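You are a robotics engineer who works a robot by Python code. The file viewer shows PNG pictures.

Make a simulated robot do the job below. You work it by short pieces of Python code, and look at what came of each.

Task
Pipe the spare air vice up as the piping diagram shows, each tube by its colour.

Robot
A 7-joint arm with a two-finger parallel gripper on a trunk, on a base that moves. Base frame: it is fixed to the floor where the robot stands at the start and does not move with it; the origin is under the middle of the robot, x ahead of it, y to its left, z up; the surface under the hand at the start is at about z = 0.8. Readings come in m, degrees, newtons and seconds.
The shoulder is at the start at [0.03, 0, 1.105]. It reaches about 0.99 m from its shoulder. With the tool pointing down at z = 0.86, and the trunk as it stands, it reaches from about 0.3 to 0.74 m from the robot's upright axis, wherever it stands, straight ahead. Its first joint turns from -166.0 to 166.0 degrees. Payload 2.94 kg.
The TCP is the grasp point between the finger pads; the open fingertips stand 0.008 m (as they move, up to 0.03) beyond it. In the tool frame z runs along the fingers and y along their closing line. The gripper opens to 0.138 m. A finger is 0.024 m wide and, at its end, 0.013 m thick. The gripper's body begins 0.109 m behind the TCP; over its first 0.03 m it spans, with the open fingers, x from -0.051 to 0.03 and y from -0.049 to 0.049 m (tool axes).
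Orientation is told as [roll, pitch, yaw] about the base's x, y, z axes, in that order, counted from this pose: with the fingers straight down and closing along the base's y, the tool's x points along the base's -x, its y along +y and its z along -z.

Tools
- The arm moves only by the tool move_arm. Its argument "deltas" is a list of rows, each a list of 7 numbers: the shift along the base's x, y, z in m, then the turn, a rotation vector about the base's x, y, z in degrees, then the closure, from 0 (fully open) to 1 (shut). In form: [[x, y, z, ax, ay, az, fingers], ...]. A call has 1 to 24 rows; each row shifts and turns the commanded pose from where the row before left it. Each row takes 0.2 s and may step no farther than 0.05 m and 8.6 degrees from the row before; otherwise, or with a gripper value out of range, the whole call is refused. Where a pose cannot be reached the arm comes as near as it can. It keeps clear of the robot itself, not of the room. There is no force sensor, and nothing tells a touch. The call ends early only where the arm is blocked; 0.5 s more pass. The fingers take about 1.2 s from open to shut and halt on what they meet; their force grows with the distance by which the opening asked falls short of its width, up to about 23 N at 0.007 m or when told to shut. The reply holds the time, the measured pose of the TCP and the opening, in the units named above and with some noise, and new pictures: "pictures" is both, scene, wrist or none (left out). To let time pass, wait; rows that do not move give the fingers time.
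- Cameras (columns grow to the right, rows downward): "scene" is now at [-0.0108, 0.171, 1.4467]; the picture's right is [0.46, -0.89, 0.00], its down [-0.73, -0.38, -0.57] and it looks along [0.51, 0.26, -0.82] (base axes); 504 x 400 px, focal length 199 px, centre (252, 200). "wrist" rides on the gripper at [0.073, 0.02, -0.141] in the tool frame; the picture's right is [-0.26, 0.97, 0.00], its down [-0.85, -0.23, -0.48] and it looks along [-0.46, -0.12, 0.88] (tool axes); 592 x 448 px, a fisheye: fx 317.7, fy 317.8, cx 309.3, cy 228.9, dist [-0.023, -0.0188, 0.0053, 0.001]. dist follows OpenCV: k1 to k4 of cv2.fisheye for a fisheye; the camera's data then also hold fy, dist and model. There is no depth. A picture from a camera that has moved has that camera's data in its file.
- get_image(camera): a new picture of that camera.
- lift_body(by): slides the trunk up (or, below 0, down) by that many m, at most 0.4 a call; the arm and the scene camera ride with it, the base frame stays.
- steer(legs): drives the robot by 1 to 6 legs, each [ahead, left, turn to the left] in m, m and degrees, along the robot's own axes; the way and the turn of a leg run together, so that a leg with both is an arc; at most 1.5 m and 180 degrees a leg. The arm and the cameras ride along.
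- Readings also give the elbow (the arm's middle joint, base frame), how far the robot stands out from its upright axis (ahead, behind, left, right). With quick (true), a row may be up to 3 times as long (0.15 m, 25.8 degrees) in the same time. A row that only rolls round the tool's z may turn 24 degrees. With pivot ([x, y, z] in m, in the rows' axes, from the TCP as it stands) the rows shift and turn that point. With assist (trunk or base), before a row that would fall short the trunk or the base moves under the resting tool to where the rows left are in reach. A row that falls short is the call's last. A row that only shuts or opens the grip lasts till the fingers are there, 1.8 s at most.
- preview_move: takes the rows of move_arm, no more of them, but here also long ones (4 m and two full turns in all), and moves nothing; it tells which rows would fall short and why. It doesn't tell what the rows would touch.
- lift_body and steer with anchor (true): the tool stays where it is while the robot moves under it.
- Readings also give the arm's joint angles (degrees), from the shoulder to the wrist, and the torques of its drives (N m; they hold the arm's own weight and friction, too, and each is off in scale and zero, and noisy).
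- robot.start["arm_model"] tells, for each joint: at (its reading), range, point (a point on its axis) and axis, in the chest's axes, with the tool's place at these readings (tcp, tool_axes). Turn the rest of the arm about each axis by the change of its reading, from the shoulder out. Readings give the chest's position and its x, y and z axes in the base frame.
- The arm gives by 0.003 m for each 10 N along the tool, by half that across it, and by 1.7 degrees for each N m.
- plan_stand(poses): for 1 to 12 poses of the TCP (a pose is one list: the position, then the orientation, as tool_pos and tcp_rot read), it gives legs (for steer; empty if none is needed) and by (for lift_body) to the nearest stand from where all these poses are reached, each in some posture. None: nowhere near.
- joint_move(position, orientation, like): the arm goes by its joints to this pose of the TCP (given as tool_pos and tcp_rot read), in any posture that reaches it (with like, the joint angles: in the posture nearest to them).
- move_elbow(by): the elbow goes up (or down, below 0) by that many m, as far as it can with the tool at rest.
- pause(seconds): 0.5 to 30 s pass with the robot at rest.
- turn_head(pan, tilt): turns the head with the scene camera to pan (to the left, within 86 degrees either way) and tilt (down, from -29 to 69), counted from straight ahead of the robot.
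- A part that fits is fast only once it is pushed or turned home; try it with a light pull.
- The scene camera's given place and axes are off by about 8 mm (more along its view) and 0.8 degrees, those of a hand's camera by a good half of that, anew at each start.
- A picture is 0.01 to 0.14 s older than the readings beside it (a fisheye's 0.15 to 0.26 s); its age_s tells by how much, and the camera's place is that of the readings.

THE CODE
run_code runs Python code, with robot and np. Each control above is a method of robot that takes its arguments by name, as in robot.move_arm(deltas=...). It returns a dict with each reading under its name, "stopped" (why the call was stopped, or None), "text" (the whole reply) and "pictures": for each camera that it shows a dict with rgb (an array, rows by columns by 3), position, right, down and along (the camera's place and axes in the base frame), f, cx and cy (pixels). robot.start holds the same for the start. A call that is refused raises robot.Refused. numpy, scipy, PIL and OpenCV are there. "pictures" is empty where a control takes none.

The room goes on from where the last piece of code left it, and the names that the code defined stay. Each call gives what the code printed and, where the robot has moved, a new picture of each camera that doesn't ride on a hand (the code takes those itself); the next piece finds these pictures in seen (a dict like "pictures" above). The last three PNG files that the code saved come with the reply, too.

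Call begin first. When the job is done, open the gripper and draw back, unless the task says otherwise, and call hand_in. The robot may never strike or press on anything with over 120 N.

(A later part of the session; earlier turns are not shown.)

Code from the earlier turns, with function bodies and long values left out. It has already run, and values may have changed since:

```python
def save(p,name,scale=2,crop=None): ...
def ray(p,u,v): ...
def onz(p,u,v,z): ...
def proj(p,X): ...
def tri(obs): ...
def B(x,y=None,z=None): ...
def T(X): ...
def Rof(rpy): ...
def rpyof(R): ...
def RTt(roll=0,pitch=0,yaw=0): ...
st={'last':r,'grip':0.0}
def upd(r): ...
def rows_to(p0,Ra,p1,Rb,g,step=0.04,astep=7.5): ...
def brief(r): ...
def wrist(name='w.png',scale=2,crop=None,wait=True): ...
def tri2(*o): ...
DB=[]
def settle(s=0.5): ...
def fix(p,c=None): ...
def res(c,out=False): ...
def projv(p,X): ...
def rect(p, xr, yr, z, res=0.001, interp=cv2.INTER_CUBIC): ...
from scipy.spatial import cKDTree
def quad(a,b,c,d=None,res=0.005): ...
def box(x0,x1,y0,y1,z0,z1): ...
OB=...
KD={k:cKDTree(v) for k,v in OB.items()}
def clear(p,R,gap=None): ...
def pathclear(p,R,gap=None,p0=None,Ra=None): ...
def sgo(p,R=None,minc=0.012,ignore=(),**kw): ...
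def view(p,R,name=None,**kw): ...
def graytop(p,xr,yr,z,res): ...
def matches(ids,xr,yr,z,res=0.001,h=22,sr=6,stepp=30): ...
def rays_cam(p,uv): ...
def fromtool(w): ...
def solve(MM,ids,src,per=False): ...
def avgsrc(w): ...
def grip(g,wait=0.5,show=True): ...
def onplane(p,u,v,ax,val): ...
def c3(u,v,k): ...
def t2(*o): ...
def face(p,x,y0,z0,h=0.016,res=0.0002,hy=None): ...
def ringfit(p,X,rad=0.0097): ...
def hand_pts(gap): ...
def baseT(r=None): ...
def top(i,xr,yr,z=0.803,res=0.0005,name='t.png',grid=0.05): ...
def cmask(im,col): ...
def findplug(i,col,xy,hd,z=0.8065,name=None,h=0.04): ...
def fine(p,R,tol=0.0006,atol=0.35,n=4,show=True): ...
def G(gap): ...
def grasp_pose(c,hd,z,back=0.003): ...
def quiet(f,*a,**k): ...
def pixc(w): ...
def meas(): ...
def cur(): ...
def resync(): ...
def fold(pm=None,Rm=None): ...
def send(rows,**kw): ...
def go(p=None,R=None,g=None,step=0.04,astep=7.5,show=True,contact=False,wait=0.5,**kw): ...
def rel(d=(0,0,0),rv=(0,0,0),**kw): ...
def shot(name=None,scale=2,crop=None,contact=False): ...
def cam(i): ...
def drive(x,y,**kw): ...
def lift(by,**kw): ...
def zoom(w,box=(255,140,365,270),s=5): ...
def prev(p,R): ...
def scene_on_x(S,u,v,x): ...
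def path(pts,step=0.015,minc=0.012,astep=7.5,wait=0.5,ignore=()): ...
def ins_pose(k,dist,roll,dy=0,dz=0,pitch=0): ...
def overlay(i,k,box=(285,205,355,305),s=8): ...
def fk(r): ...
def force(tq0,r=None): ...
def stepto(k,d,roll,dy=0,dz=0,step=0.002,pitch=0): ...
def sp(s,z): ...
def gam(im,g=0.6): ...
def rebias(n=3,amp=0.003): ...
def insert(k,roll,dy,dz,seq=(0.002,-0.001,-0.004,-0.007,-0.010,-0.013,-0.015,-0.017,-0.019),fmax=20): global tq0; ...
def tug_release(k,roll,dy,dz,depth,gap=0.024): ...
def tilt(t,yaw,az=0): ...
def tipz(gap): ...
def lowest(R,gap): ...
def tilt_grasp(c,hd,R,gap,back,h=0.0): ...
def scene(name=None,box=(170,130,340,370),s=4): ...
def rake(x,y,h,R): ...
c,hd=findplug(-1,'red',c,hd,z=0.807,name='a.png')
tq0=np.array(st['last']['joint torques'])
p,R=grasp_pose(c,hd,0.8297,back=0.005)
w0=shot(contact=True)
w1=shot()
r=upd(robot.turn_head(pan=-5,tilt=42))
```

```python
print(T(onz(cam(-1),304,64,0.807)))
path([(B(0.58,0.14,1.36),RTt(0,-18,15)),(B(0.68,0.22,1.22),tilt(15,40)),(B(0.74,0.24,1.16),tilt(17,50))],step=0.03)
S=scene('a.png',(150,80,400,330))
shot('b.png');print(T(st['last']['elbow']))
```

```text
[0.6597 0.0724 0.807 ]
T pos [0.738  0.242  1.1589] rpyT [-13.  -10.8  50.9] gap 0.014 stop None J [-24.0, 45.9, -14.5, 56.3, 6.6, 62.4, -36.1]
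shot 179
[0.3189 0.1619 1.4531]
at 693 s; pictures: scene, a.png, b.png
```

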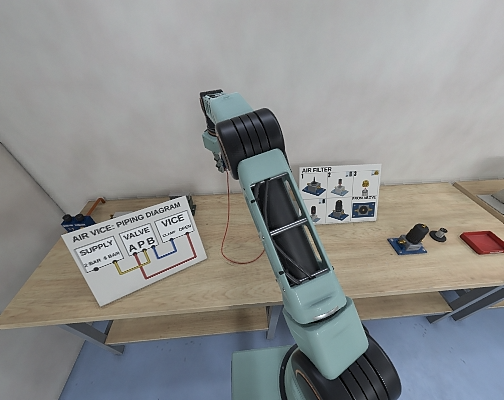

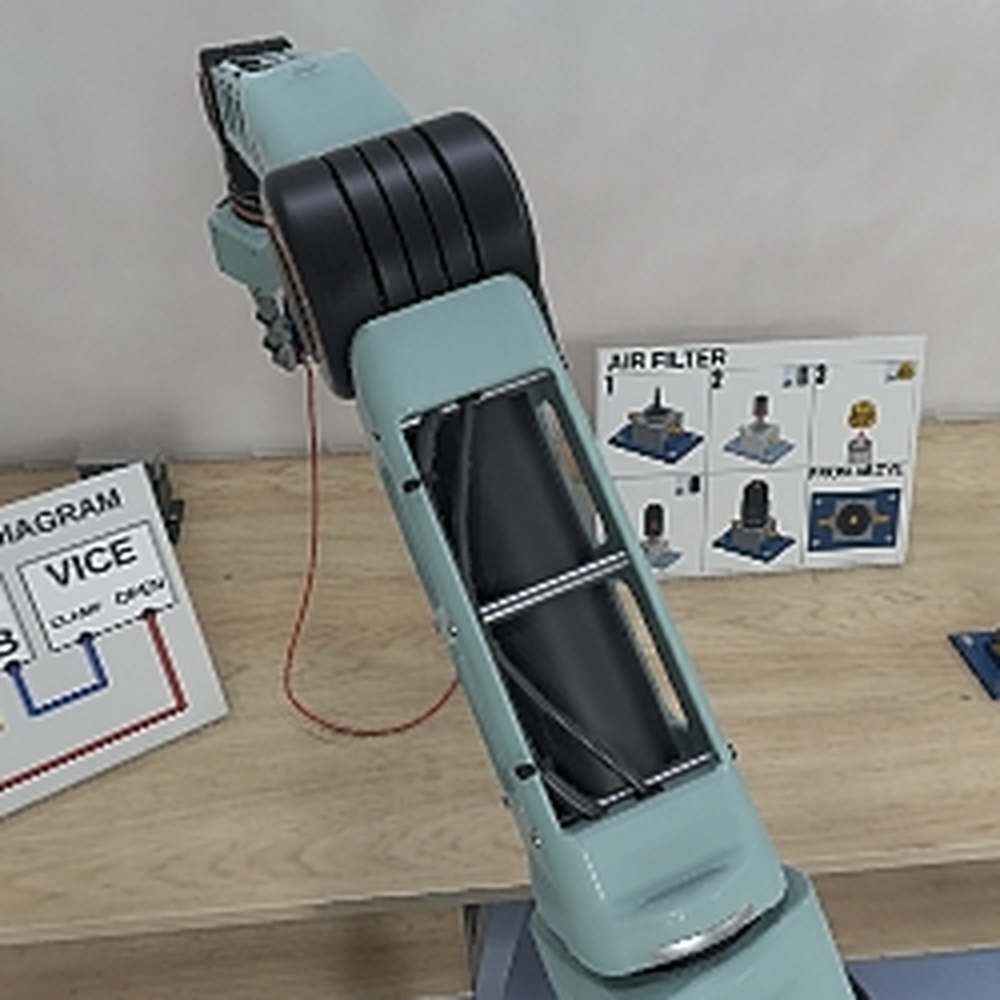

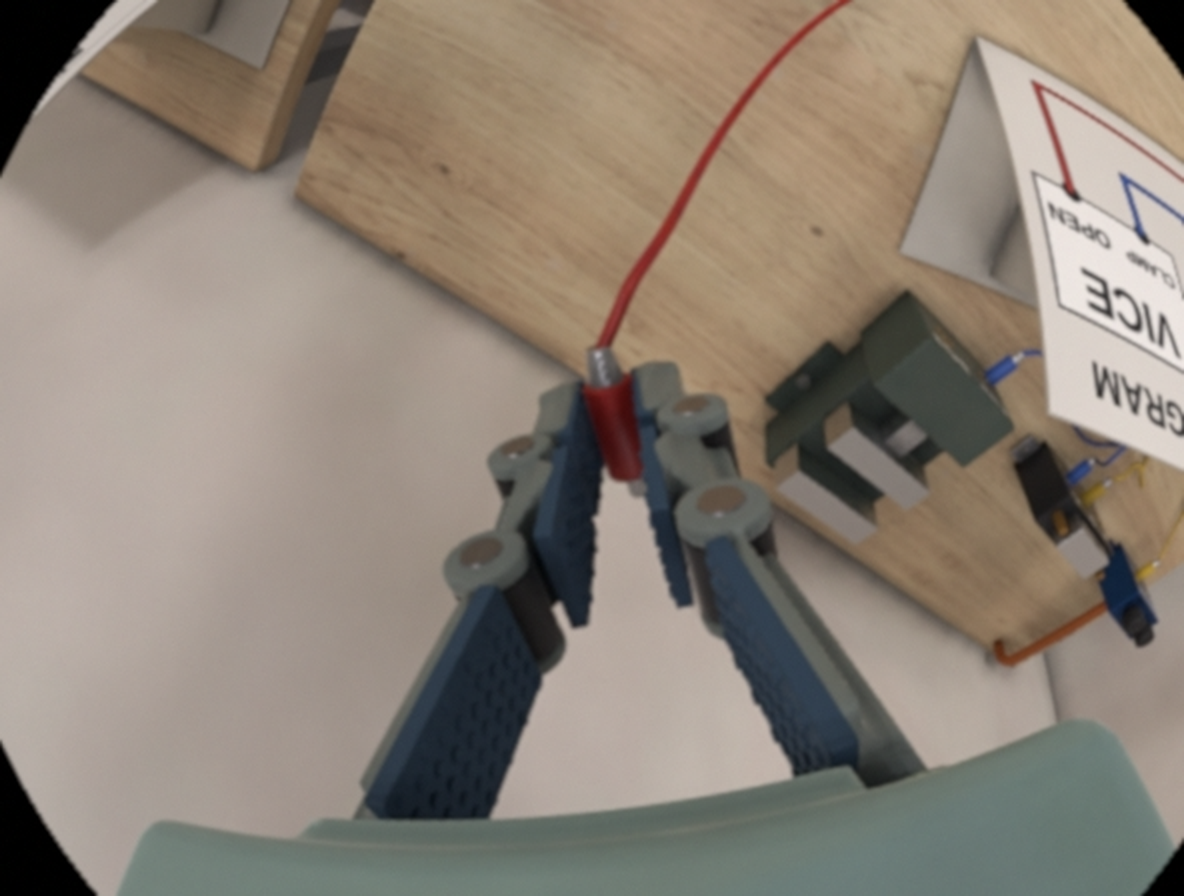

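```python
drive(0.012,0.40,anchor=True)
path([(B(0.75,0.36,1.15),tilt(17,55))],step=0.012)
shot('a.png')
path([(B(0.75,0.48,1.14),tilt(15,55))],step=0.012)
shot('b.png')
r=upd(robot.turn_head(pan=-25,tilt=42))
```

```text
base [0.0177 0.3979 0.4   ] stop None dt 7.800000000000068
T pos [0.7362 0.2388 1.1592] rpyT [-13.  -10.7  50.9] gap 0.0137 stop None J [10.0, 46.5, -10.7, 54.7, 13.8, 63.5, -70.0]
T pos [0.7506 0.3593 1.1513] rpyT [-13.7  -9.7  56.2] gap 0.0137 stop None J [-0.9, 45.4, -10.0, 58.1, 9.8, 60.5, -63.2]
shot 180
T pos [0.7502 0.4811 1.1391] rpyT [-12.6  -8.7  55.9] gap 0.0137 stop None J [-11.8, 48.1, -10.4, 54.8, 6.9, 62.4, -50.9]
shot 181
at 709 s; pictures: scene, a.png, b.png
```

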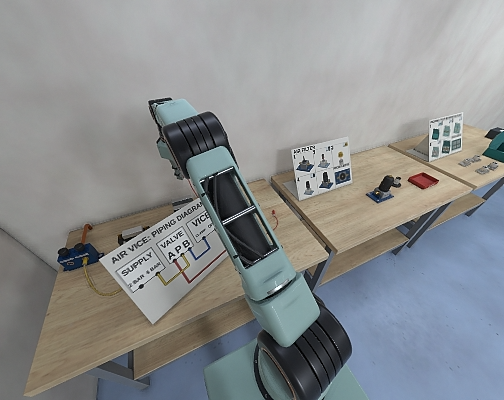

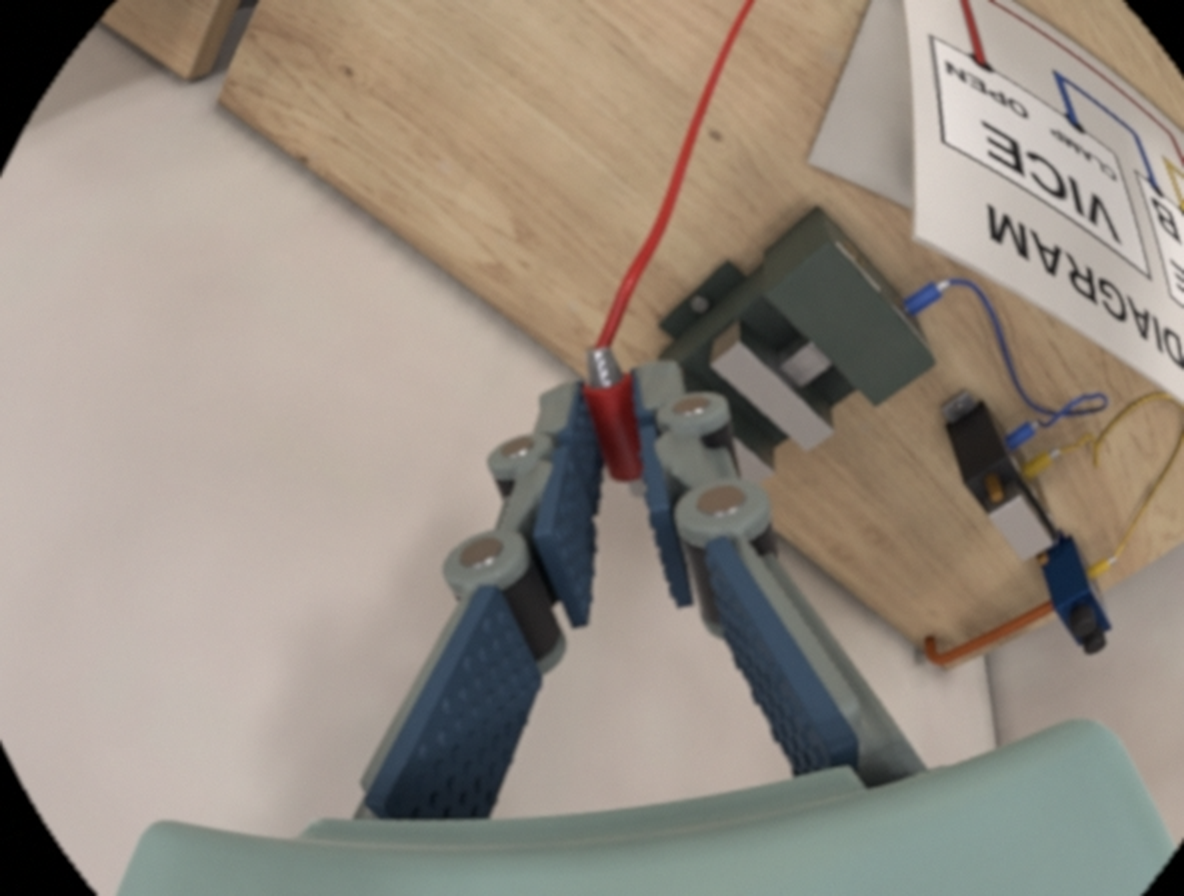

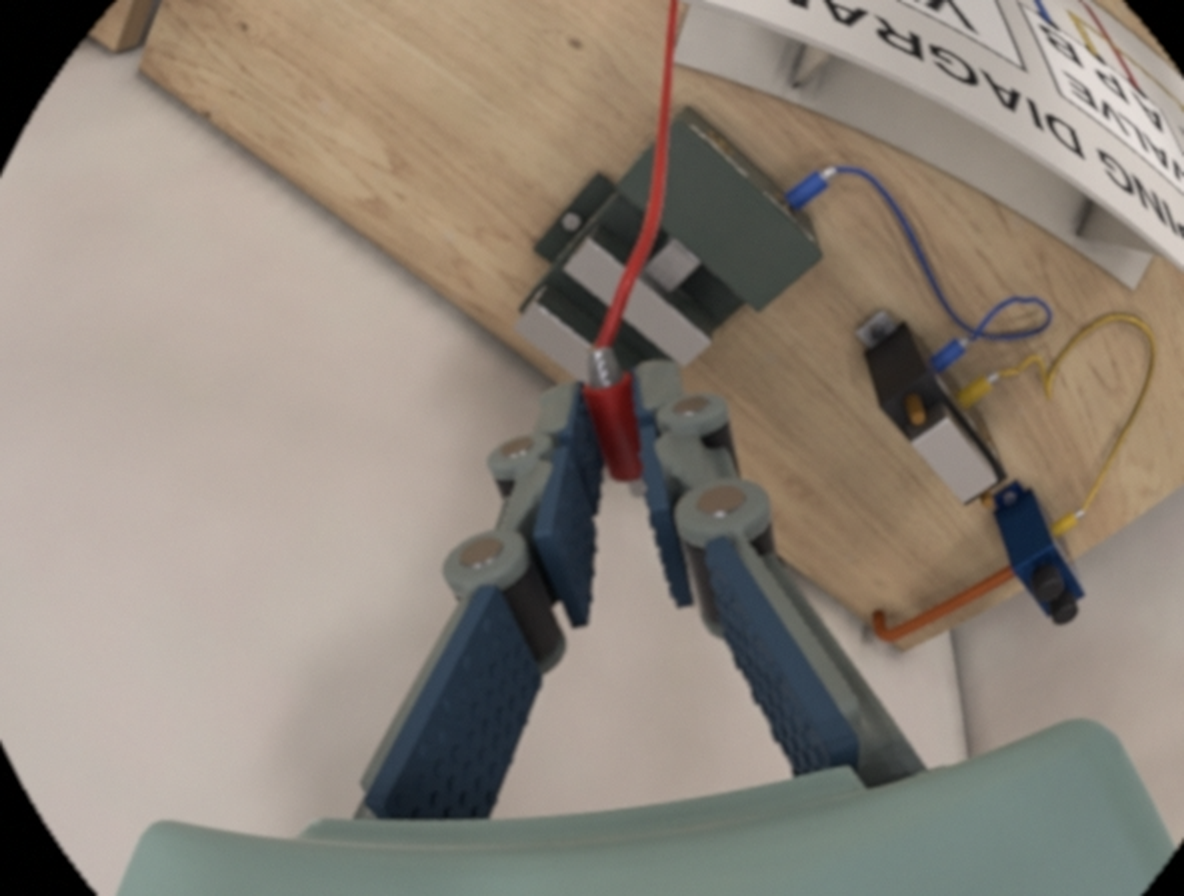

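```python
drive(0.012,0.66,anchor=True)
def armclear():
    A,Pn,tcp=fk(st['last']);a,b=T(Pn[3]),T(Pn[5]);X=a+np.linspace(0,1,30)[:,None]*(b-a)
    return round(float(KD['board'].query(X)[0].min()),3)
pts=[(B(0.75,0.58,1.10),tilt(12,40)),(B(0.735,0.61,1.02),RTt(-12,-4,15)),(B(0.70,0.61,0.94),RTt(-22,0,0))]
p0,Ra=cur()
for p,R in pts: print(pathclear(p,R,None,p0,Ra));p0,Ra=p,R
for ro in(-25,-30):
    p,R=ins_pose('OPEN',0.012,ro);print(ro,pathclear(p+B(0,0,0.035),R,None,p0,Ra),pathclear(p,R,None,p+B(0,0,0.035),R))
path(pts,step=0.012,astep=3)
print(armclear());shot('b.png')
```

```text
base [0.012  0.6655 0.7   ] stop None dt 6.0
T pos [0.7515 0.4887 1.1383] rpyT [-12.6  -8.6  56. ] gap 0.0137 stop None J [13.0, 54.5, -8.4, 42.7, 12.0, 68.8, -74.4]
{'board': 0.108, 'vice': 0.148, 'ribR': 0.157}
{'vice': 0.082, 'board': 0.088, 'valve': 0.104}
{'vice': 0.048, 'board': 0.05, 'valve': 0.056}
-25 {'board': 0.01, 'vice': 0.026, 'plCLAMP': 0.028} {'board': 0.01, 'plCLAMP': 0.013, 'ribR': 0.02}
-30 {'board': 0.018, 'vice': 0.025, 'plCLAMP': 0.027} {'plCLAMP': 0.011, 'board': 0.018, 'ribR': 0.02}
T pos [0.7003 0.6113 0.9398] rpyT [-22.   -0.3   0.1] gap 0.0137 stop None J [-16.4, 69.0, -29.4, 55.2, 6.1, 60.5, 2.1]
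0.179
shot 182
at 722 s; pictures: scene, b.png
```

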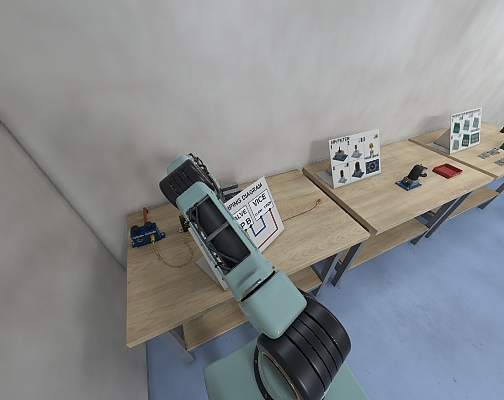

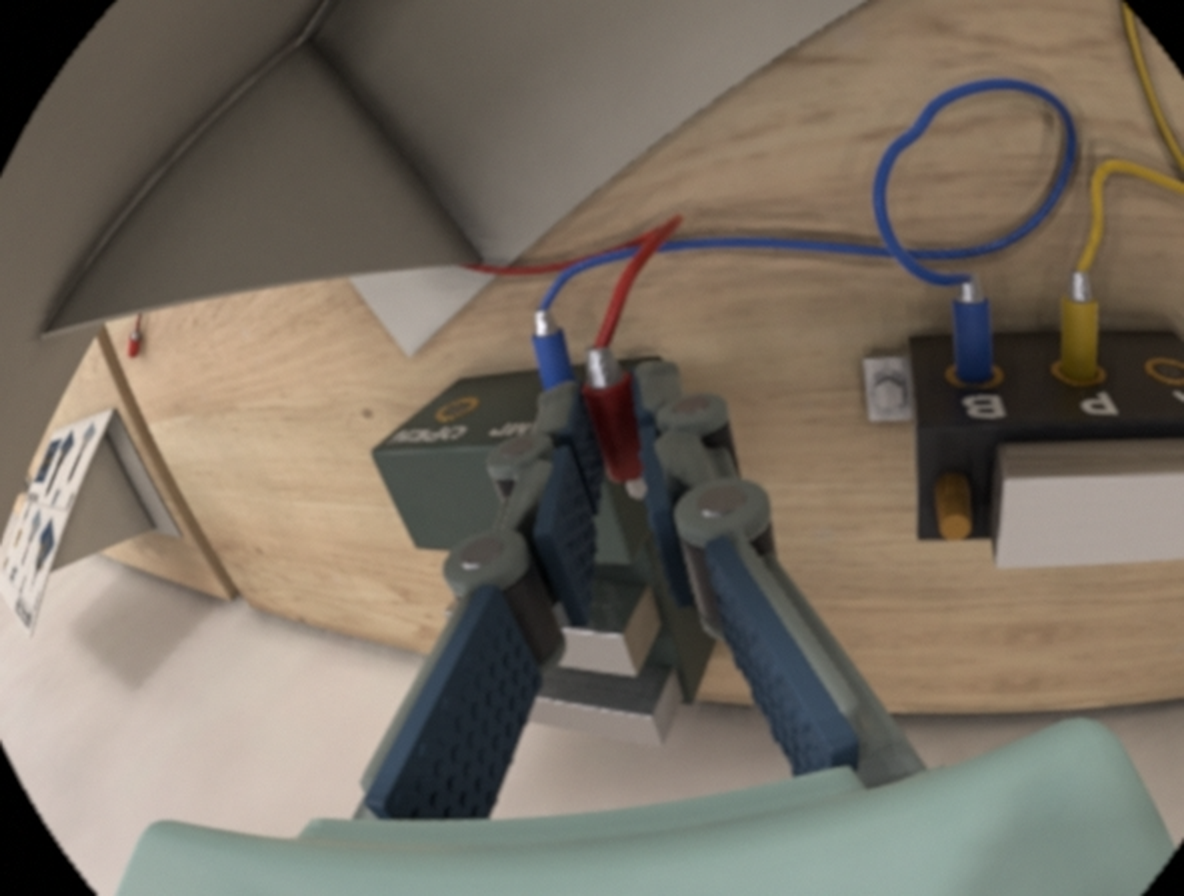

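```python
RO=-30
p,R=ins_pose('OPEN',0.011,RO)
pts=[(B(0.692,0.57,0.905),R),(p-R[:,2]*0.04,R),(p,R)]
p0,Ra=cur()
for q,Q in pts: print(T(q),pathclear(q,Q,None,p0,Ra));p0,Ra=q,Q
print(prev(*ins_pose('OPEN',-0.02,RO)))
path(pts[:2],step=0.008,astep=2,minc=0.008);print(armclear());shot('a.png')
```

```text
[0.692 0.57  0.905] {'vice': 0.025, 'plCLAMP': 0.033, 'board': 0.045}
[0.689  0.5092 0.8987] {'plCLAMP': 0.018, 'vice': 0.025, 'board': 0.026}
[0.689  0.4892 0.8641] {'plCLAMP': 0.01, 'ribR': 0.021, 'vice': 0.025}
every row is in reach
T pos [0.6892 0.5085 0.8987] rpyT [-30.    0.   -0.1] gap 0.0137 stop None J [-13.0, 74.2, -34.1, 57.5, 3.4, 53.1, 0.6]
0.121
shot 183
at 726 s; pictures: scene, a.png
```

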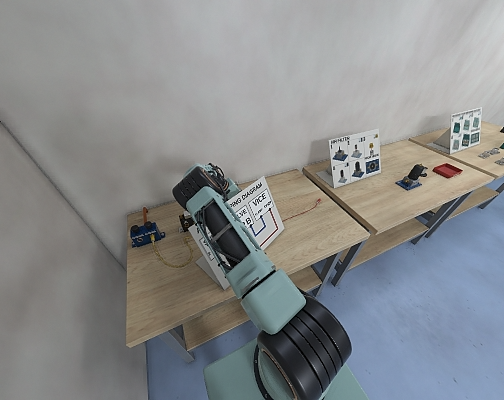

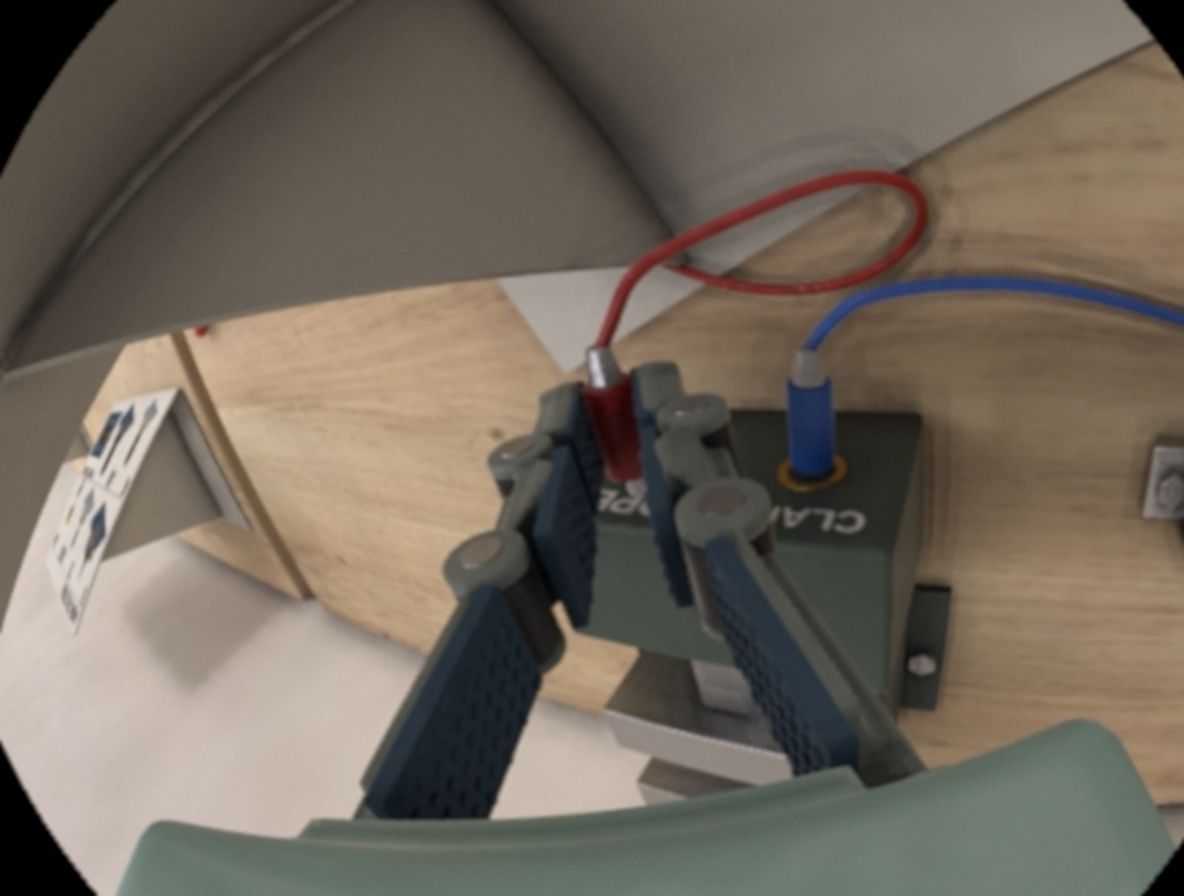

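```python
path([(p,R)],step=0.006,minc=0.008);print(armclear())
p,R=ins_pose('OPEN',0.005,RO);go(p,R,step=0.003);rebias(3);go(p,R);shot('b.png')
b=overlay(-1,'OPEN');save(b,'a.png',1)
```

```text
T pos [0.6879 0.4896 0.865 ] rpyT [-30.    0.   -0.1] gap 0.0137 stop None J [-10.6, 78.3, -33.5, 54.7, 3.6, 51.1, 0.8]
0.091
T pos [0.6945 0.4884 0.8647] rpyT [-30.    0.   -0.1] gap 0.0137 stop None J [-9.9, 79.3, -33.4, 52.2, 3.5, 52.4, 0.8]
bias mm [-0.63 -0.09  0.51] sd [0.55 0.63 0.8 ] deg [ 0.03  0.01 -0.06]
T pos [0.6945 0.4893 0.8634] rpyT [-30.    0.1  -0.1] gap 0.0137 stop None J [-9.7, 79.5, -33.3, 51.8, 3.4, 52.6, 0.9]
shot 184
tip-port mm [-5.2  0.  -0. ]
at 737 s; pictures: scene, b.png, a.png
```

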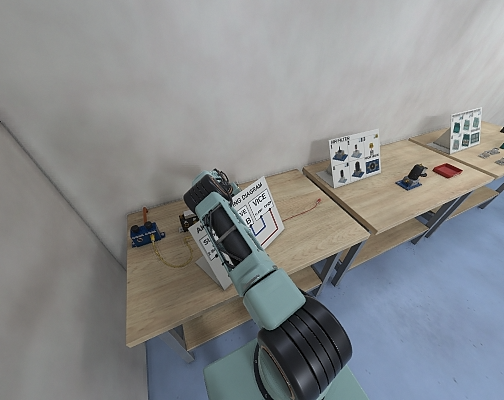

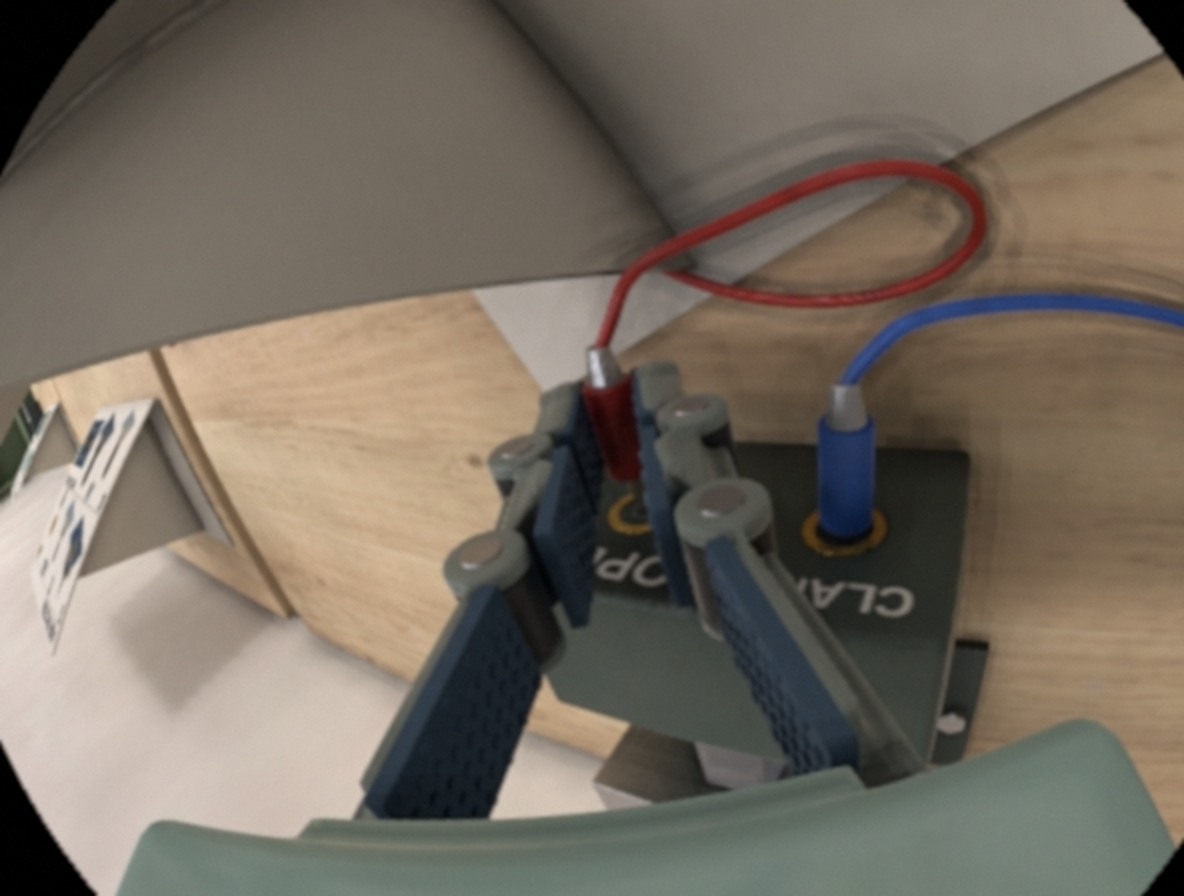

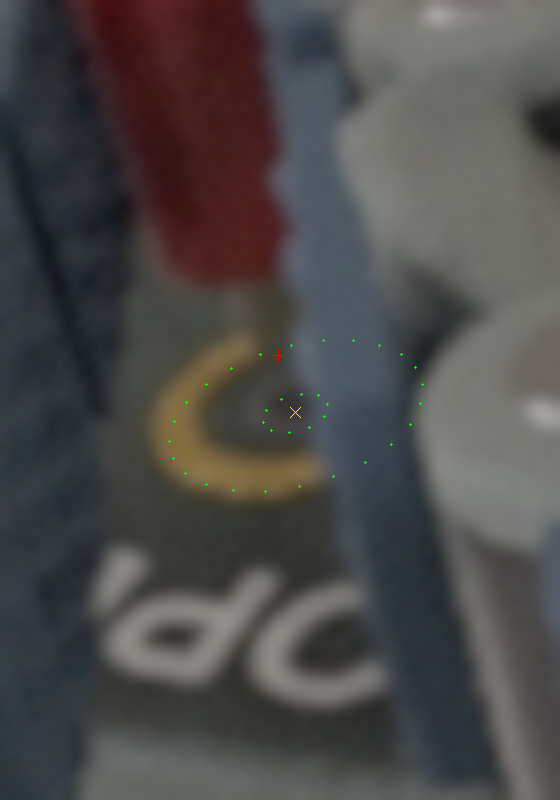

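```python
log=insert('OPEN',RO,0.0001,-0.0002)
```

```text
cmd -2.0  tip [-1.3 -0.4 -1. ] F [-0.3 -3.   1.2] gap 0.0137
cmd 1.0  tip [ 0.4  0.7 -0.1] F [ 2.4 -1.3 -2.6] gap 0.0137
cmd 4.0  tip [ 1.7  0.1 -0.3] F [ 5.2 -1.6 -3.2] gap 0.0137
cmd 7.0  tip [ 2.8  0.1 -0.2] F [ 8.7 -2.6 -3.7] gap 0.0137
cmd 10.0  tip [ 4.   0.7 -0.1] F [12.9 -2.6 -4.2] gap 0.0137
cmd 13.0  tip [ 5.3  0.1 -0.2] F [16.4 -3.4 -5.3] gap 0.0137
cmd 15.0  tip [ 8.5  0.5 -0.8] F [12.8 -2.7 -3.8] gap 0.0137
cmd 17.0  tip [ 8.4 -0.2 -0.5] F [17.6 -5.2 -5.1] gap 0.0137
cmd 19.0  tip [ 8.3  0.3 -0.1] F [19.8 -4.5 -5.1] gap 0.0137
at 747 s; pictures: scene, a.png
```

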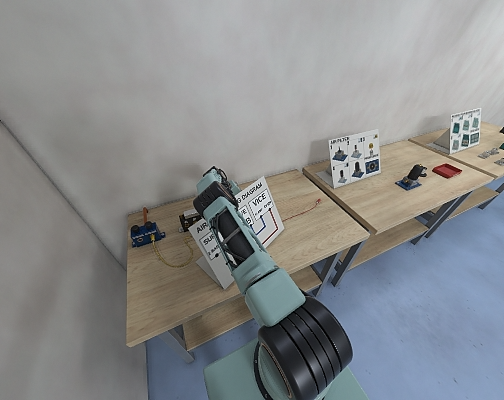

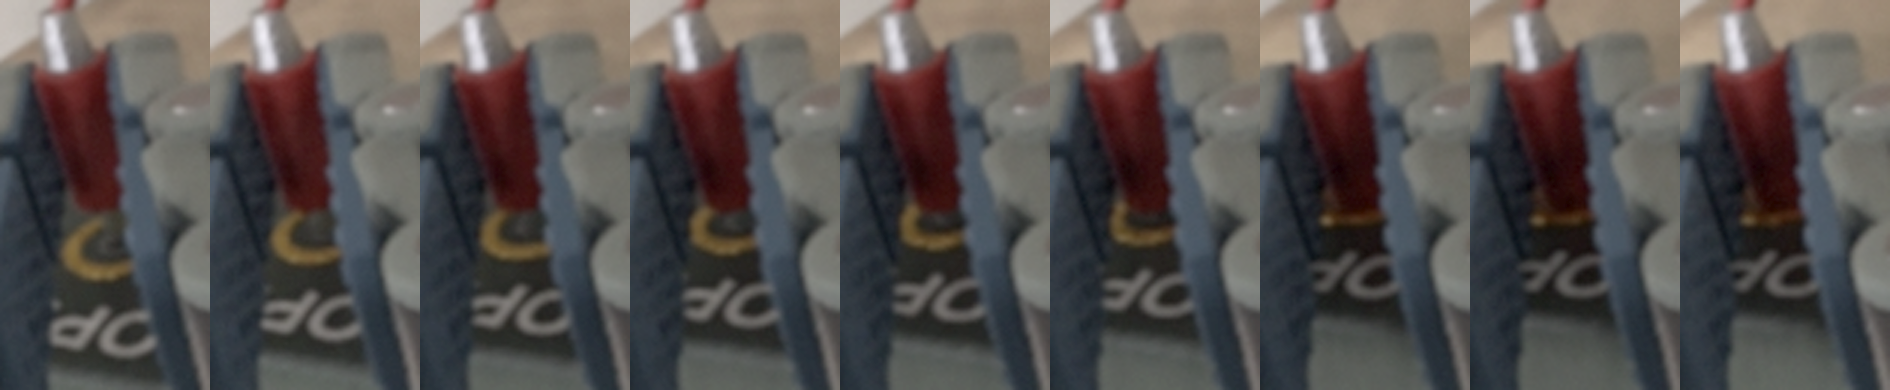

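```python
if tug_release('OPEN',RO,0.0002,-0.0003,0.0084,gap=0.022):
    path([(B(0.70,0.53,0.925),RTt(-30,0,0))],step=0.008);grip(G(0.09))
    w=shot('b.png')
    im=top(-1,(0.66,0.75),(0.45,0.57),z=0.8444,res=0.0001,grid=0.005,name=None);save(gam(im,.7),'t.png',1)
OB['plOPEN']=box(0.686,0.727,0.47,0.484,0.837,0.852);KD['plOPEN']=cKDTree(OB['plOPEN'])
```

```text
cmd 9.4  tip [ 8.5  0.7 -0.2] F [ 2.7 -0.5 -2.2] gap 0.0137
cmd 6.4  tip [ 8.3  0.4 -0.4] F [-3.5  0.6 -0.9] gap 0.0137
cmd 4.4  tip [8.6 0.1 1.1] F [-6.2  0.2 -1. ] gap 0.0137
cmd 8.9  tip [8.6 0.1 0.4] F [ 1.3 -1.9 -2.9] gap 0.0137
grip 0.8405797101449275 gap 0.0213
T pos [0.6942 0.509  0.8982] rpyT [-29.8   0.    0. ] gap 0.0213 stop None J [-12.1, 75.2, -33.3, 55.0, 2.6, 54.2, 1.2]
T pos [0.701  0.5302 0.9245] rpyT [-29.9   0.   -0.1] gap 0.0213 stop None J [-13.7, 73.2, -33.4, 53.9, 2.3, 57.7, 1.8]
grip 0.34782608695652184 gap 0.09
shot 198
at 759 s; pictures: scene, b.png, t.png
```

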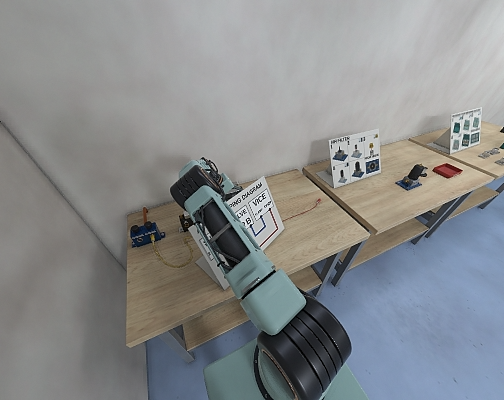

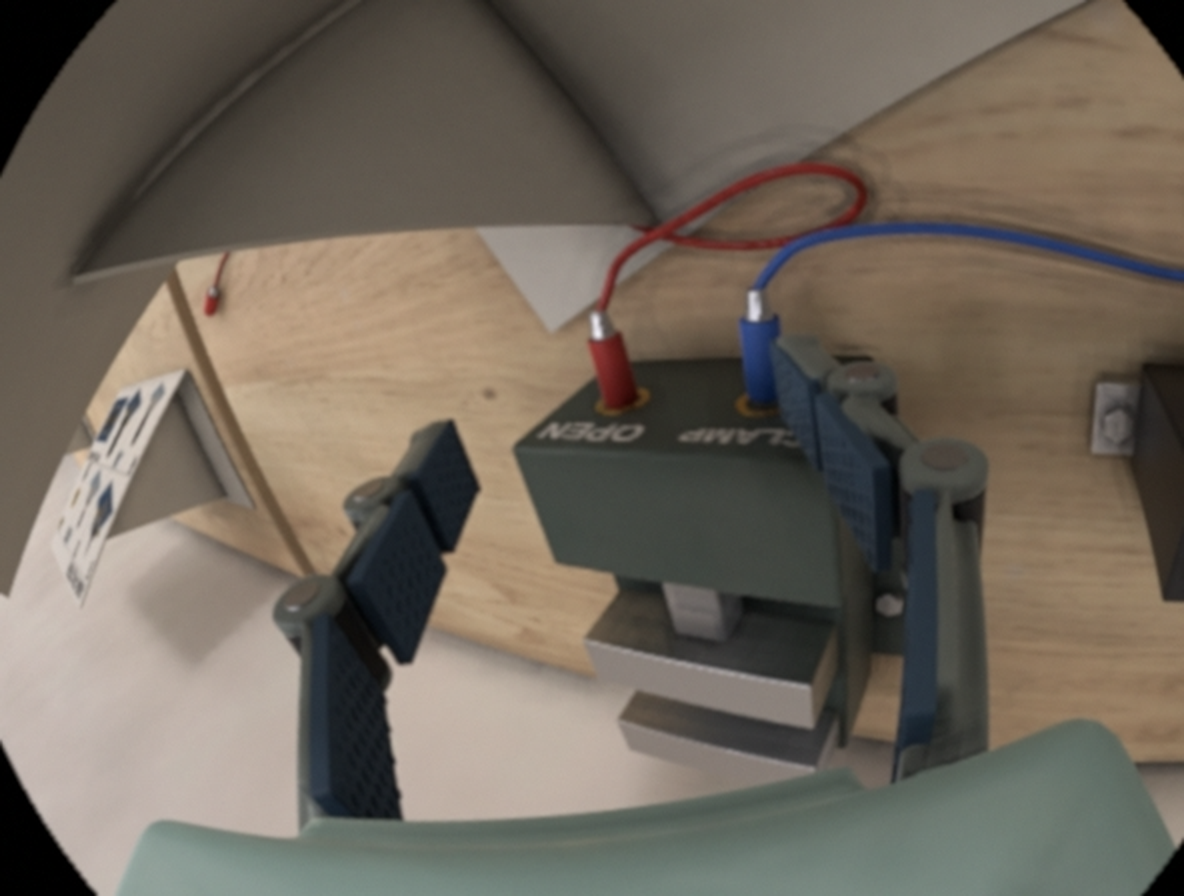

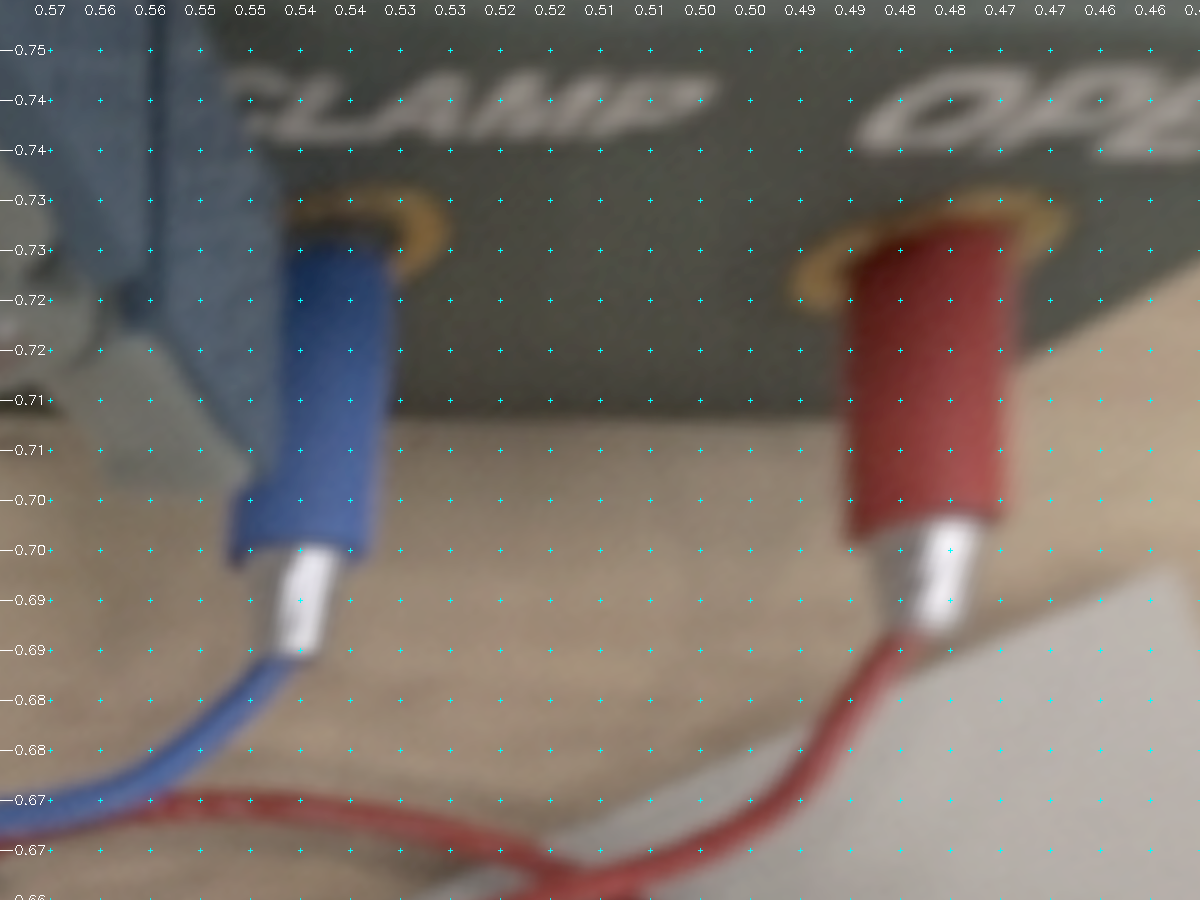

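```python
ims=[top(i,(0.675,0.74),(0.515,0.56),z=0.8444,res=0.0001,grid=0.005,name=None) for i in (63,184,198)]
save(gam(np.hstack(ims),.7),'t.png',1)
del KD['plCLAMP']
grip(G(0.026))
TIP=np.array([-0.0265,-0.0006,0.0228])
p,R=ins_pose('CLAMP',-0.006,-18,0.0015,0)
path([(B(0.70,0.56,0.915),R),(p-R[:,2]*0.03,R)],step=0.008,astep=3,minc=0.006)
rebias(2);shot('a.png',4,(200,120,420,330))
print(pathclear(p,R))
```

```text
grip 0.8115942028985508 gap 0.0262
T pos [0.7075 0.5539 0.8922] rpyT [-18.1   0.    0. ] gap 0.0262 stop None J [-7.7, 73.7, -25.7, 50.7, 7.8, 57.7, -3.6]
bias mm [ 0.07 -0.31 -0.48] sd [0.71 0.76 0.65] deg [-0.06 -0.05  0.01]
shot 199
{'vice': 0.01, 'plOPEN': 0.03, 'table': 0.033}
at 767 s; pictures: scene, t.png, a.png
```

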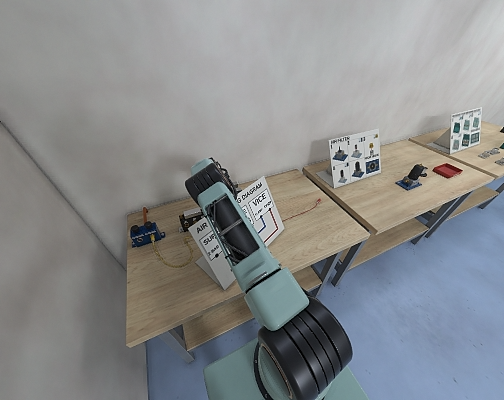

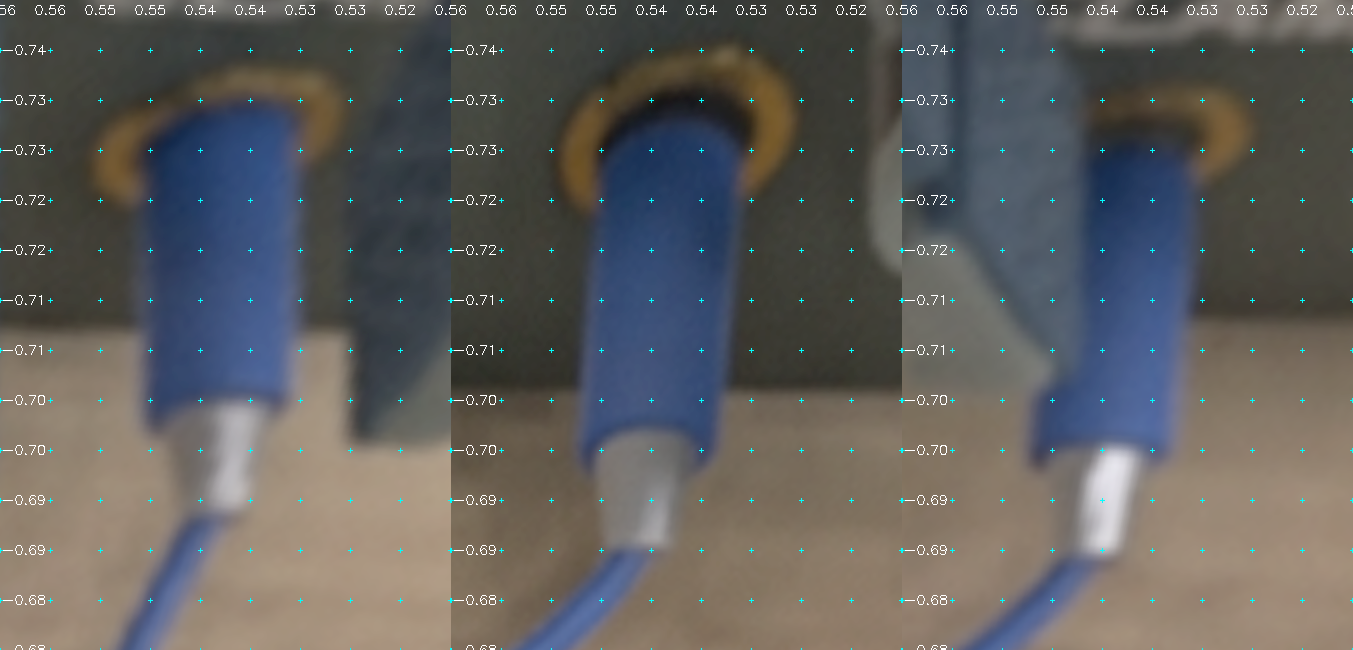

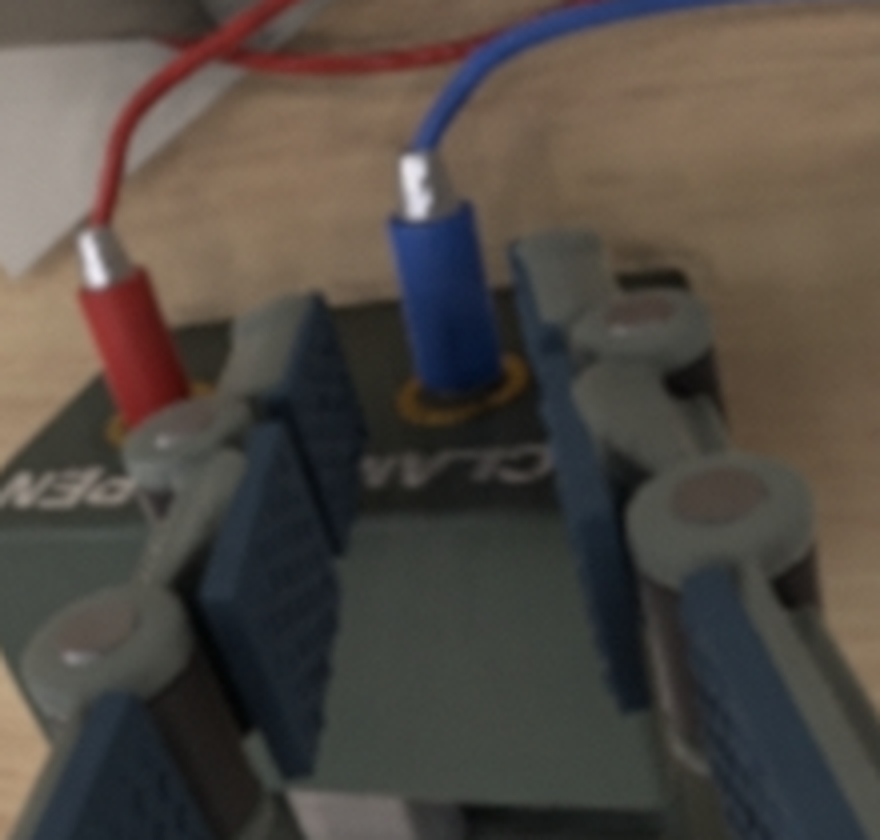

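```python
p,R=ins_pose('CLAMP',-0.0045,-18,0.0018,-0.0003)
go(p,R,step=0.005);w0=shot()
tq0=np.array(st['last']['joint torques'])
grip(1.0);w1=shot(contact=True);print(force(tq0))
ims=[gam(zoom(w,(270,160,350,300),3),.7) for w in(w0,w1)]
for d in(-0.0055,-0.008,-0.011,-0.013,-0.015,-0.017,-0.019):
    w,F,tp=stepto('CLAMP',d,-18,0.0005,-0.0002);ims.append(gam(zoom(w,(270,160,350,300),3),.7))
    if F[0]>21: break
save(np.hstack(ims),'a.png',1)
```

```text
T pos [0.706  0.5465 0.8664] rpyT [-18.1   0.    0. ] gap 0.0262 stop None J [-6.5, 76.8, -25.2, 48.8, 7.8, 56.2, -3.4]
shot 200
grip 1.0 gap 0.0138
shot 201
[-0.873   2.3075 -0.9087]
cmd 5.5  tip [ 6.6  0.4 -0.2] F [-0.3  1.  -0.8] gap 0.0138
cmd 8.0  tip [6.5 0.3 0.5] F [ 2.5  0.9 -3.1] gap 0.0138
cmd 11.0  tip [6.9 0.3 0.3] F [ 9.2 -0.1 -4.2] gap 0.0138
cmd 13.0  tip [ 8.6 -0.2 -0.3] F [11.6 -0.2 -4. ] gap 0.0138
cmd 15.0  tip [ 9.4  0.  -0.5] F [11.9 -1.  -3.8] gap 0.0138
cmd 17.0  tip [10.7  0.3  0.3] F [13.8 -1.1 -5.1] gap 0.0138
cmd 19.0  tip [10.2  0.2 -0.7] F [17.4 -2.5 -5.8] gap 0.0138
at 778 s; pictures: scene
```

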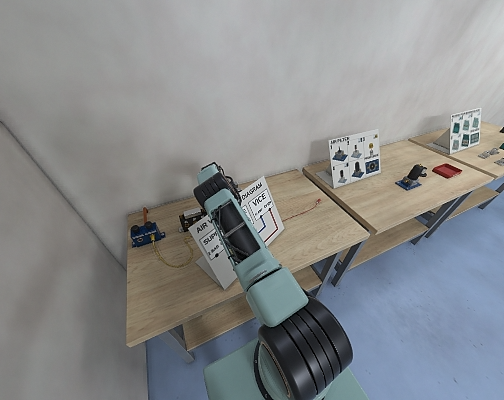

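```python
w,F,tp=stepto('CLAMP',-0.021,-18,0.0004,-0.0002);ims.append(gam(zoom(w,(270,160,350,300),3),.7))
save(np.vstack([np.hstack(ims[:5]),np.hstack(ims[5:10])]),'c.png',1)
```

```text
cmd 21.0  tip [10.5  0.1  0.1] F [22.3 -2.8 -5.9] gap 0.0138
at 779 s; pictures: scene, c.png
```

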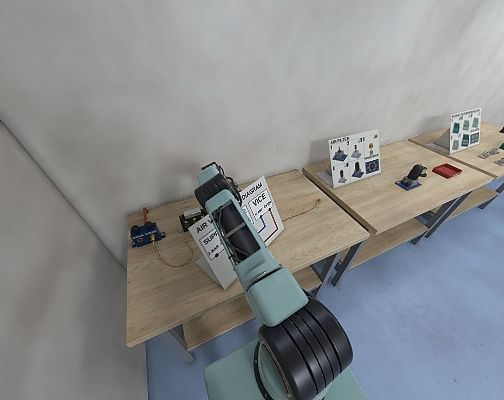

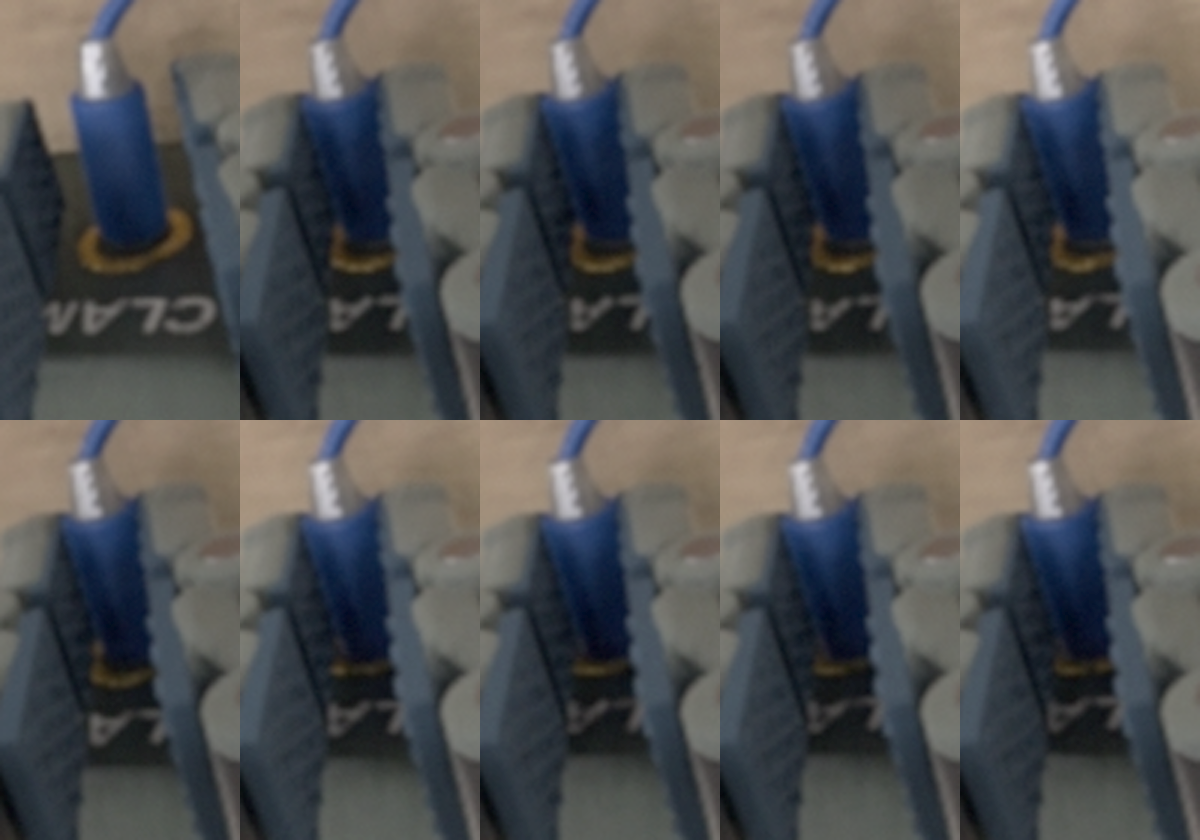

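```python
def tug_release(k,roll,dy,dz,depth,gap=0.024):
    for d in (-depth-0.001,-depth+0.0025): w,F,tp=stepto(k,d,roll,dy,dz,step=0.003)
    if tp[0]<depth-0.002: print('NOT FAST');return False
    stepto(k,-depth-0.008,roll,dy,dz,step=0.003)
    stepto(k,-depth-0.001,roll,dy,dz,step=0.003)
    grip(G(gap))
    p,R=cur()
    path([(p-R[:,2]*0.02+B(-0.004,0,0),R),(p-R[:,2]*0.04+B(-0.015,0.0,0),R)],step=0.007,minc=-0.002)
    return True
if tug_release('CLAMP',-18,0.0002,-0.0001,0.0103):
    path([(B(0.70,0.545,0.925),RTt(-25,0,0))],step=0.008);grip(G(0.11))
    w=shot('b.png')
    im=top(-1,(0.66,0.75),(0.45,0.57),z=0.8444,res=0.0001,grid=0.005,name=None);save(gam(im,.7),'t.png',1)
KD['plCLAMP']=cKDTree(OB['plCLAMP'])
```

```text
cmd 11.3  tip [11.2 -0.2 -0.3] F [-0.3  0.7 -0.2] gap 0.0138
cmd 7.8  tip [ 9.9 -0.2 -0.1] F [-4.4  0.9  0.8] gap 0.0136
cmd 18.3  tip [10.2  0.3 -0.1] F [15.2 -2.1 -3. ] gap 0.014
cmd 11.3  tip [10.2 -0.1  0.1] F [ 2.5 -0.9  0. ] gap 0.0138
grip 0.8260869565217391 gap 0.0233
T pos [0.6967 0.5579 0.9039] rpyT [-17.8   0.    0.2] gap 0.0233 stop None J [-9.5, 71.0, -27.3, 55.7, 9.5, 55.9, -5.1]
T pos [0.6988 0.5441 0.9252] rpyT [-24.9   0.    0.2] gap 0.0233 stop None J [-12.8, 71.3, -31.7, 55.4, 5.9, 57.2, -1.4]
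grip 0.2028985507246377 gap 0.1106
shot 214
at 791 s; pictures: scene, b.png, t.png
```

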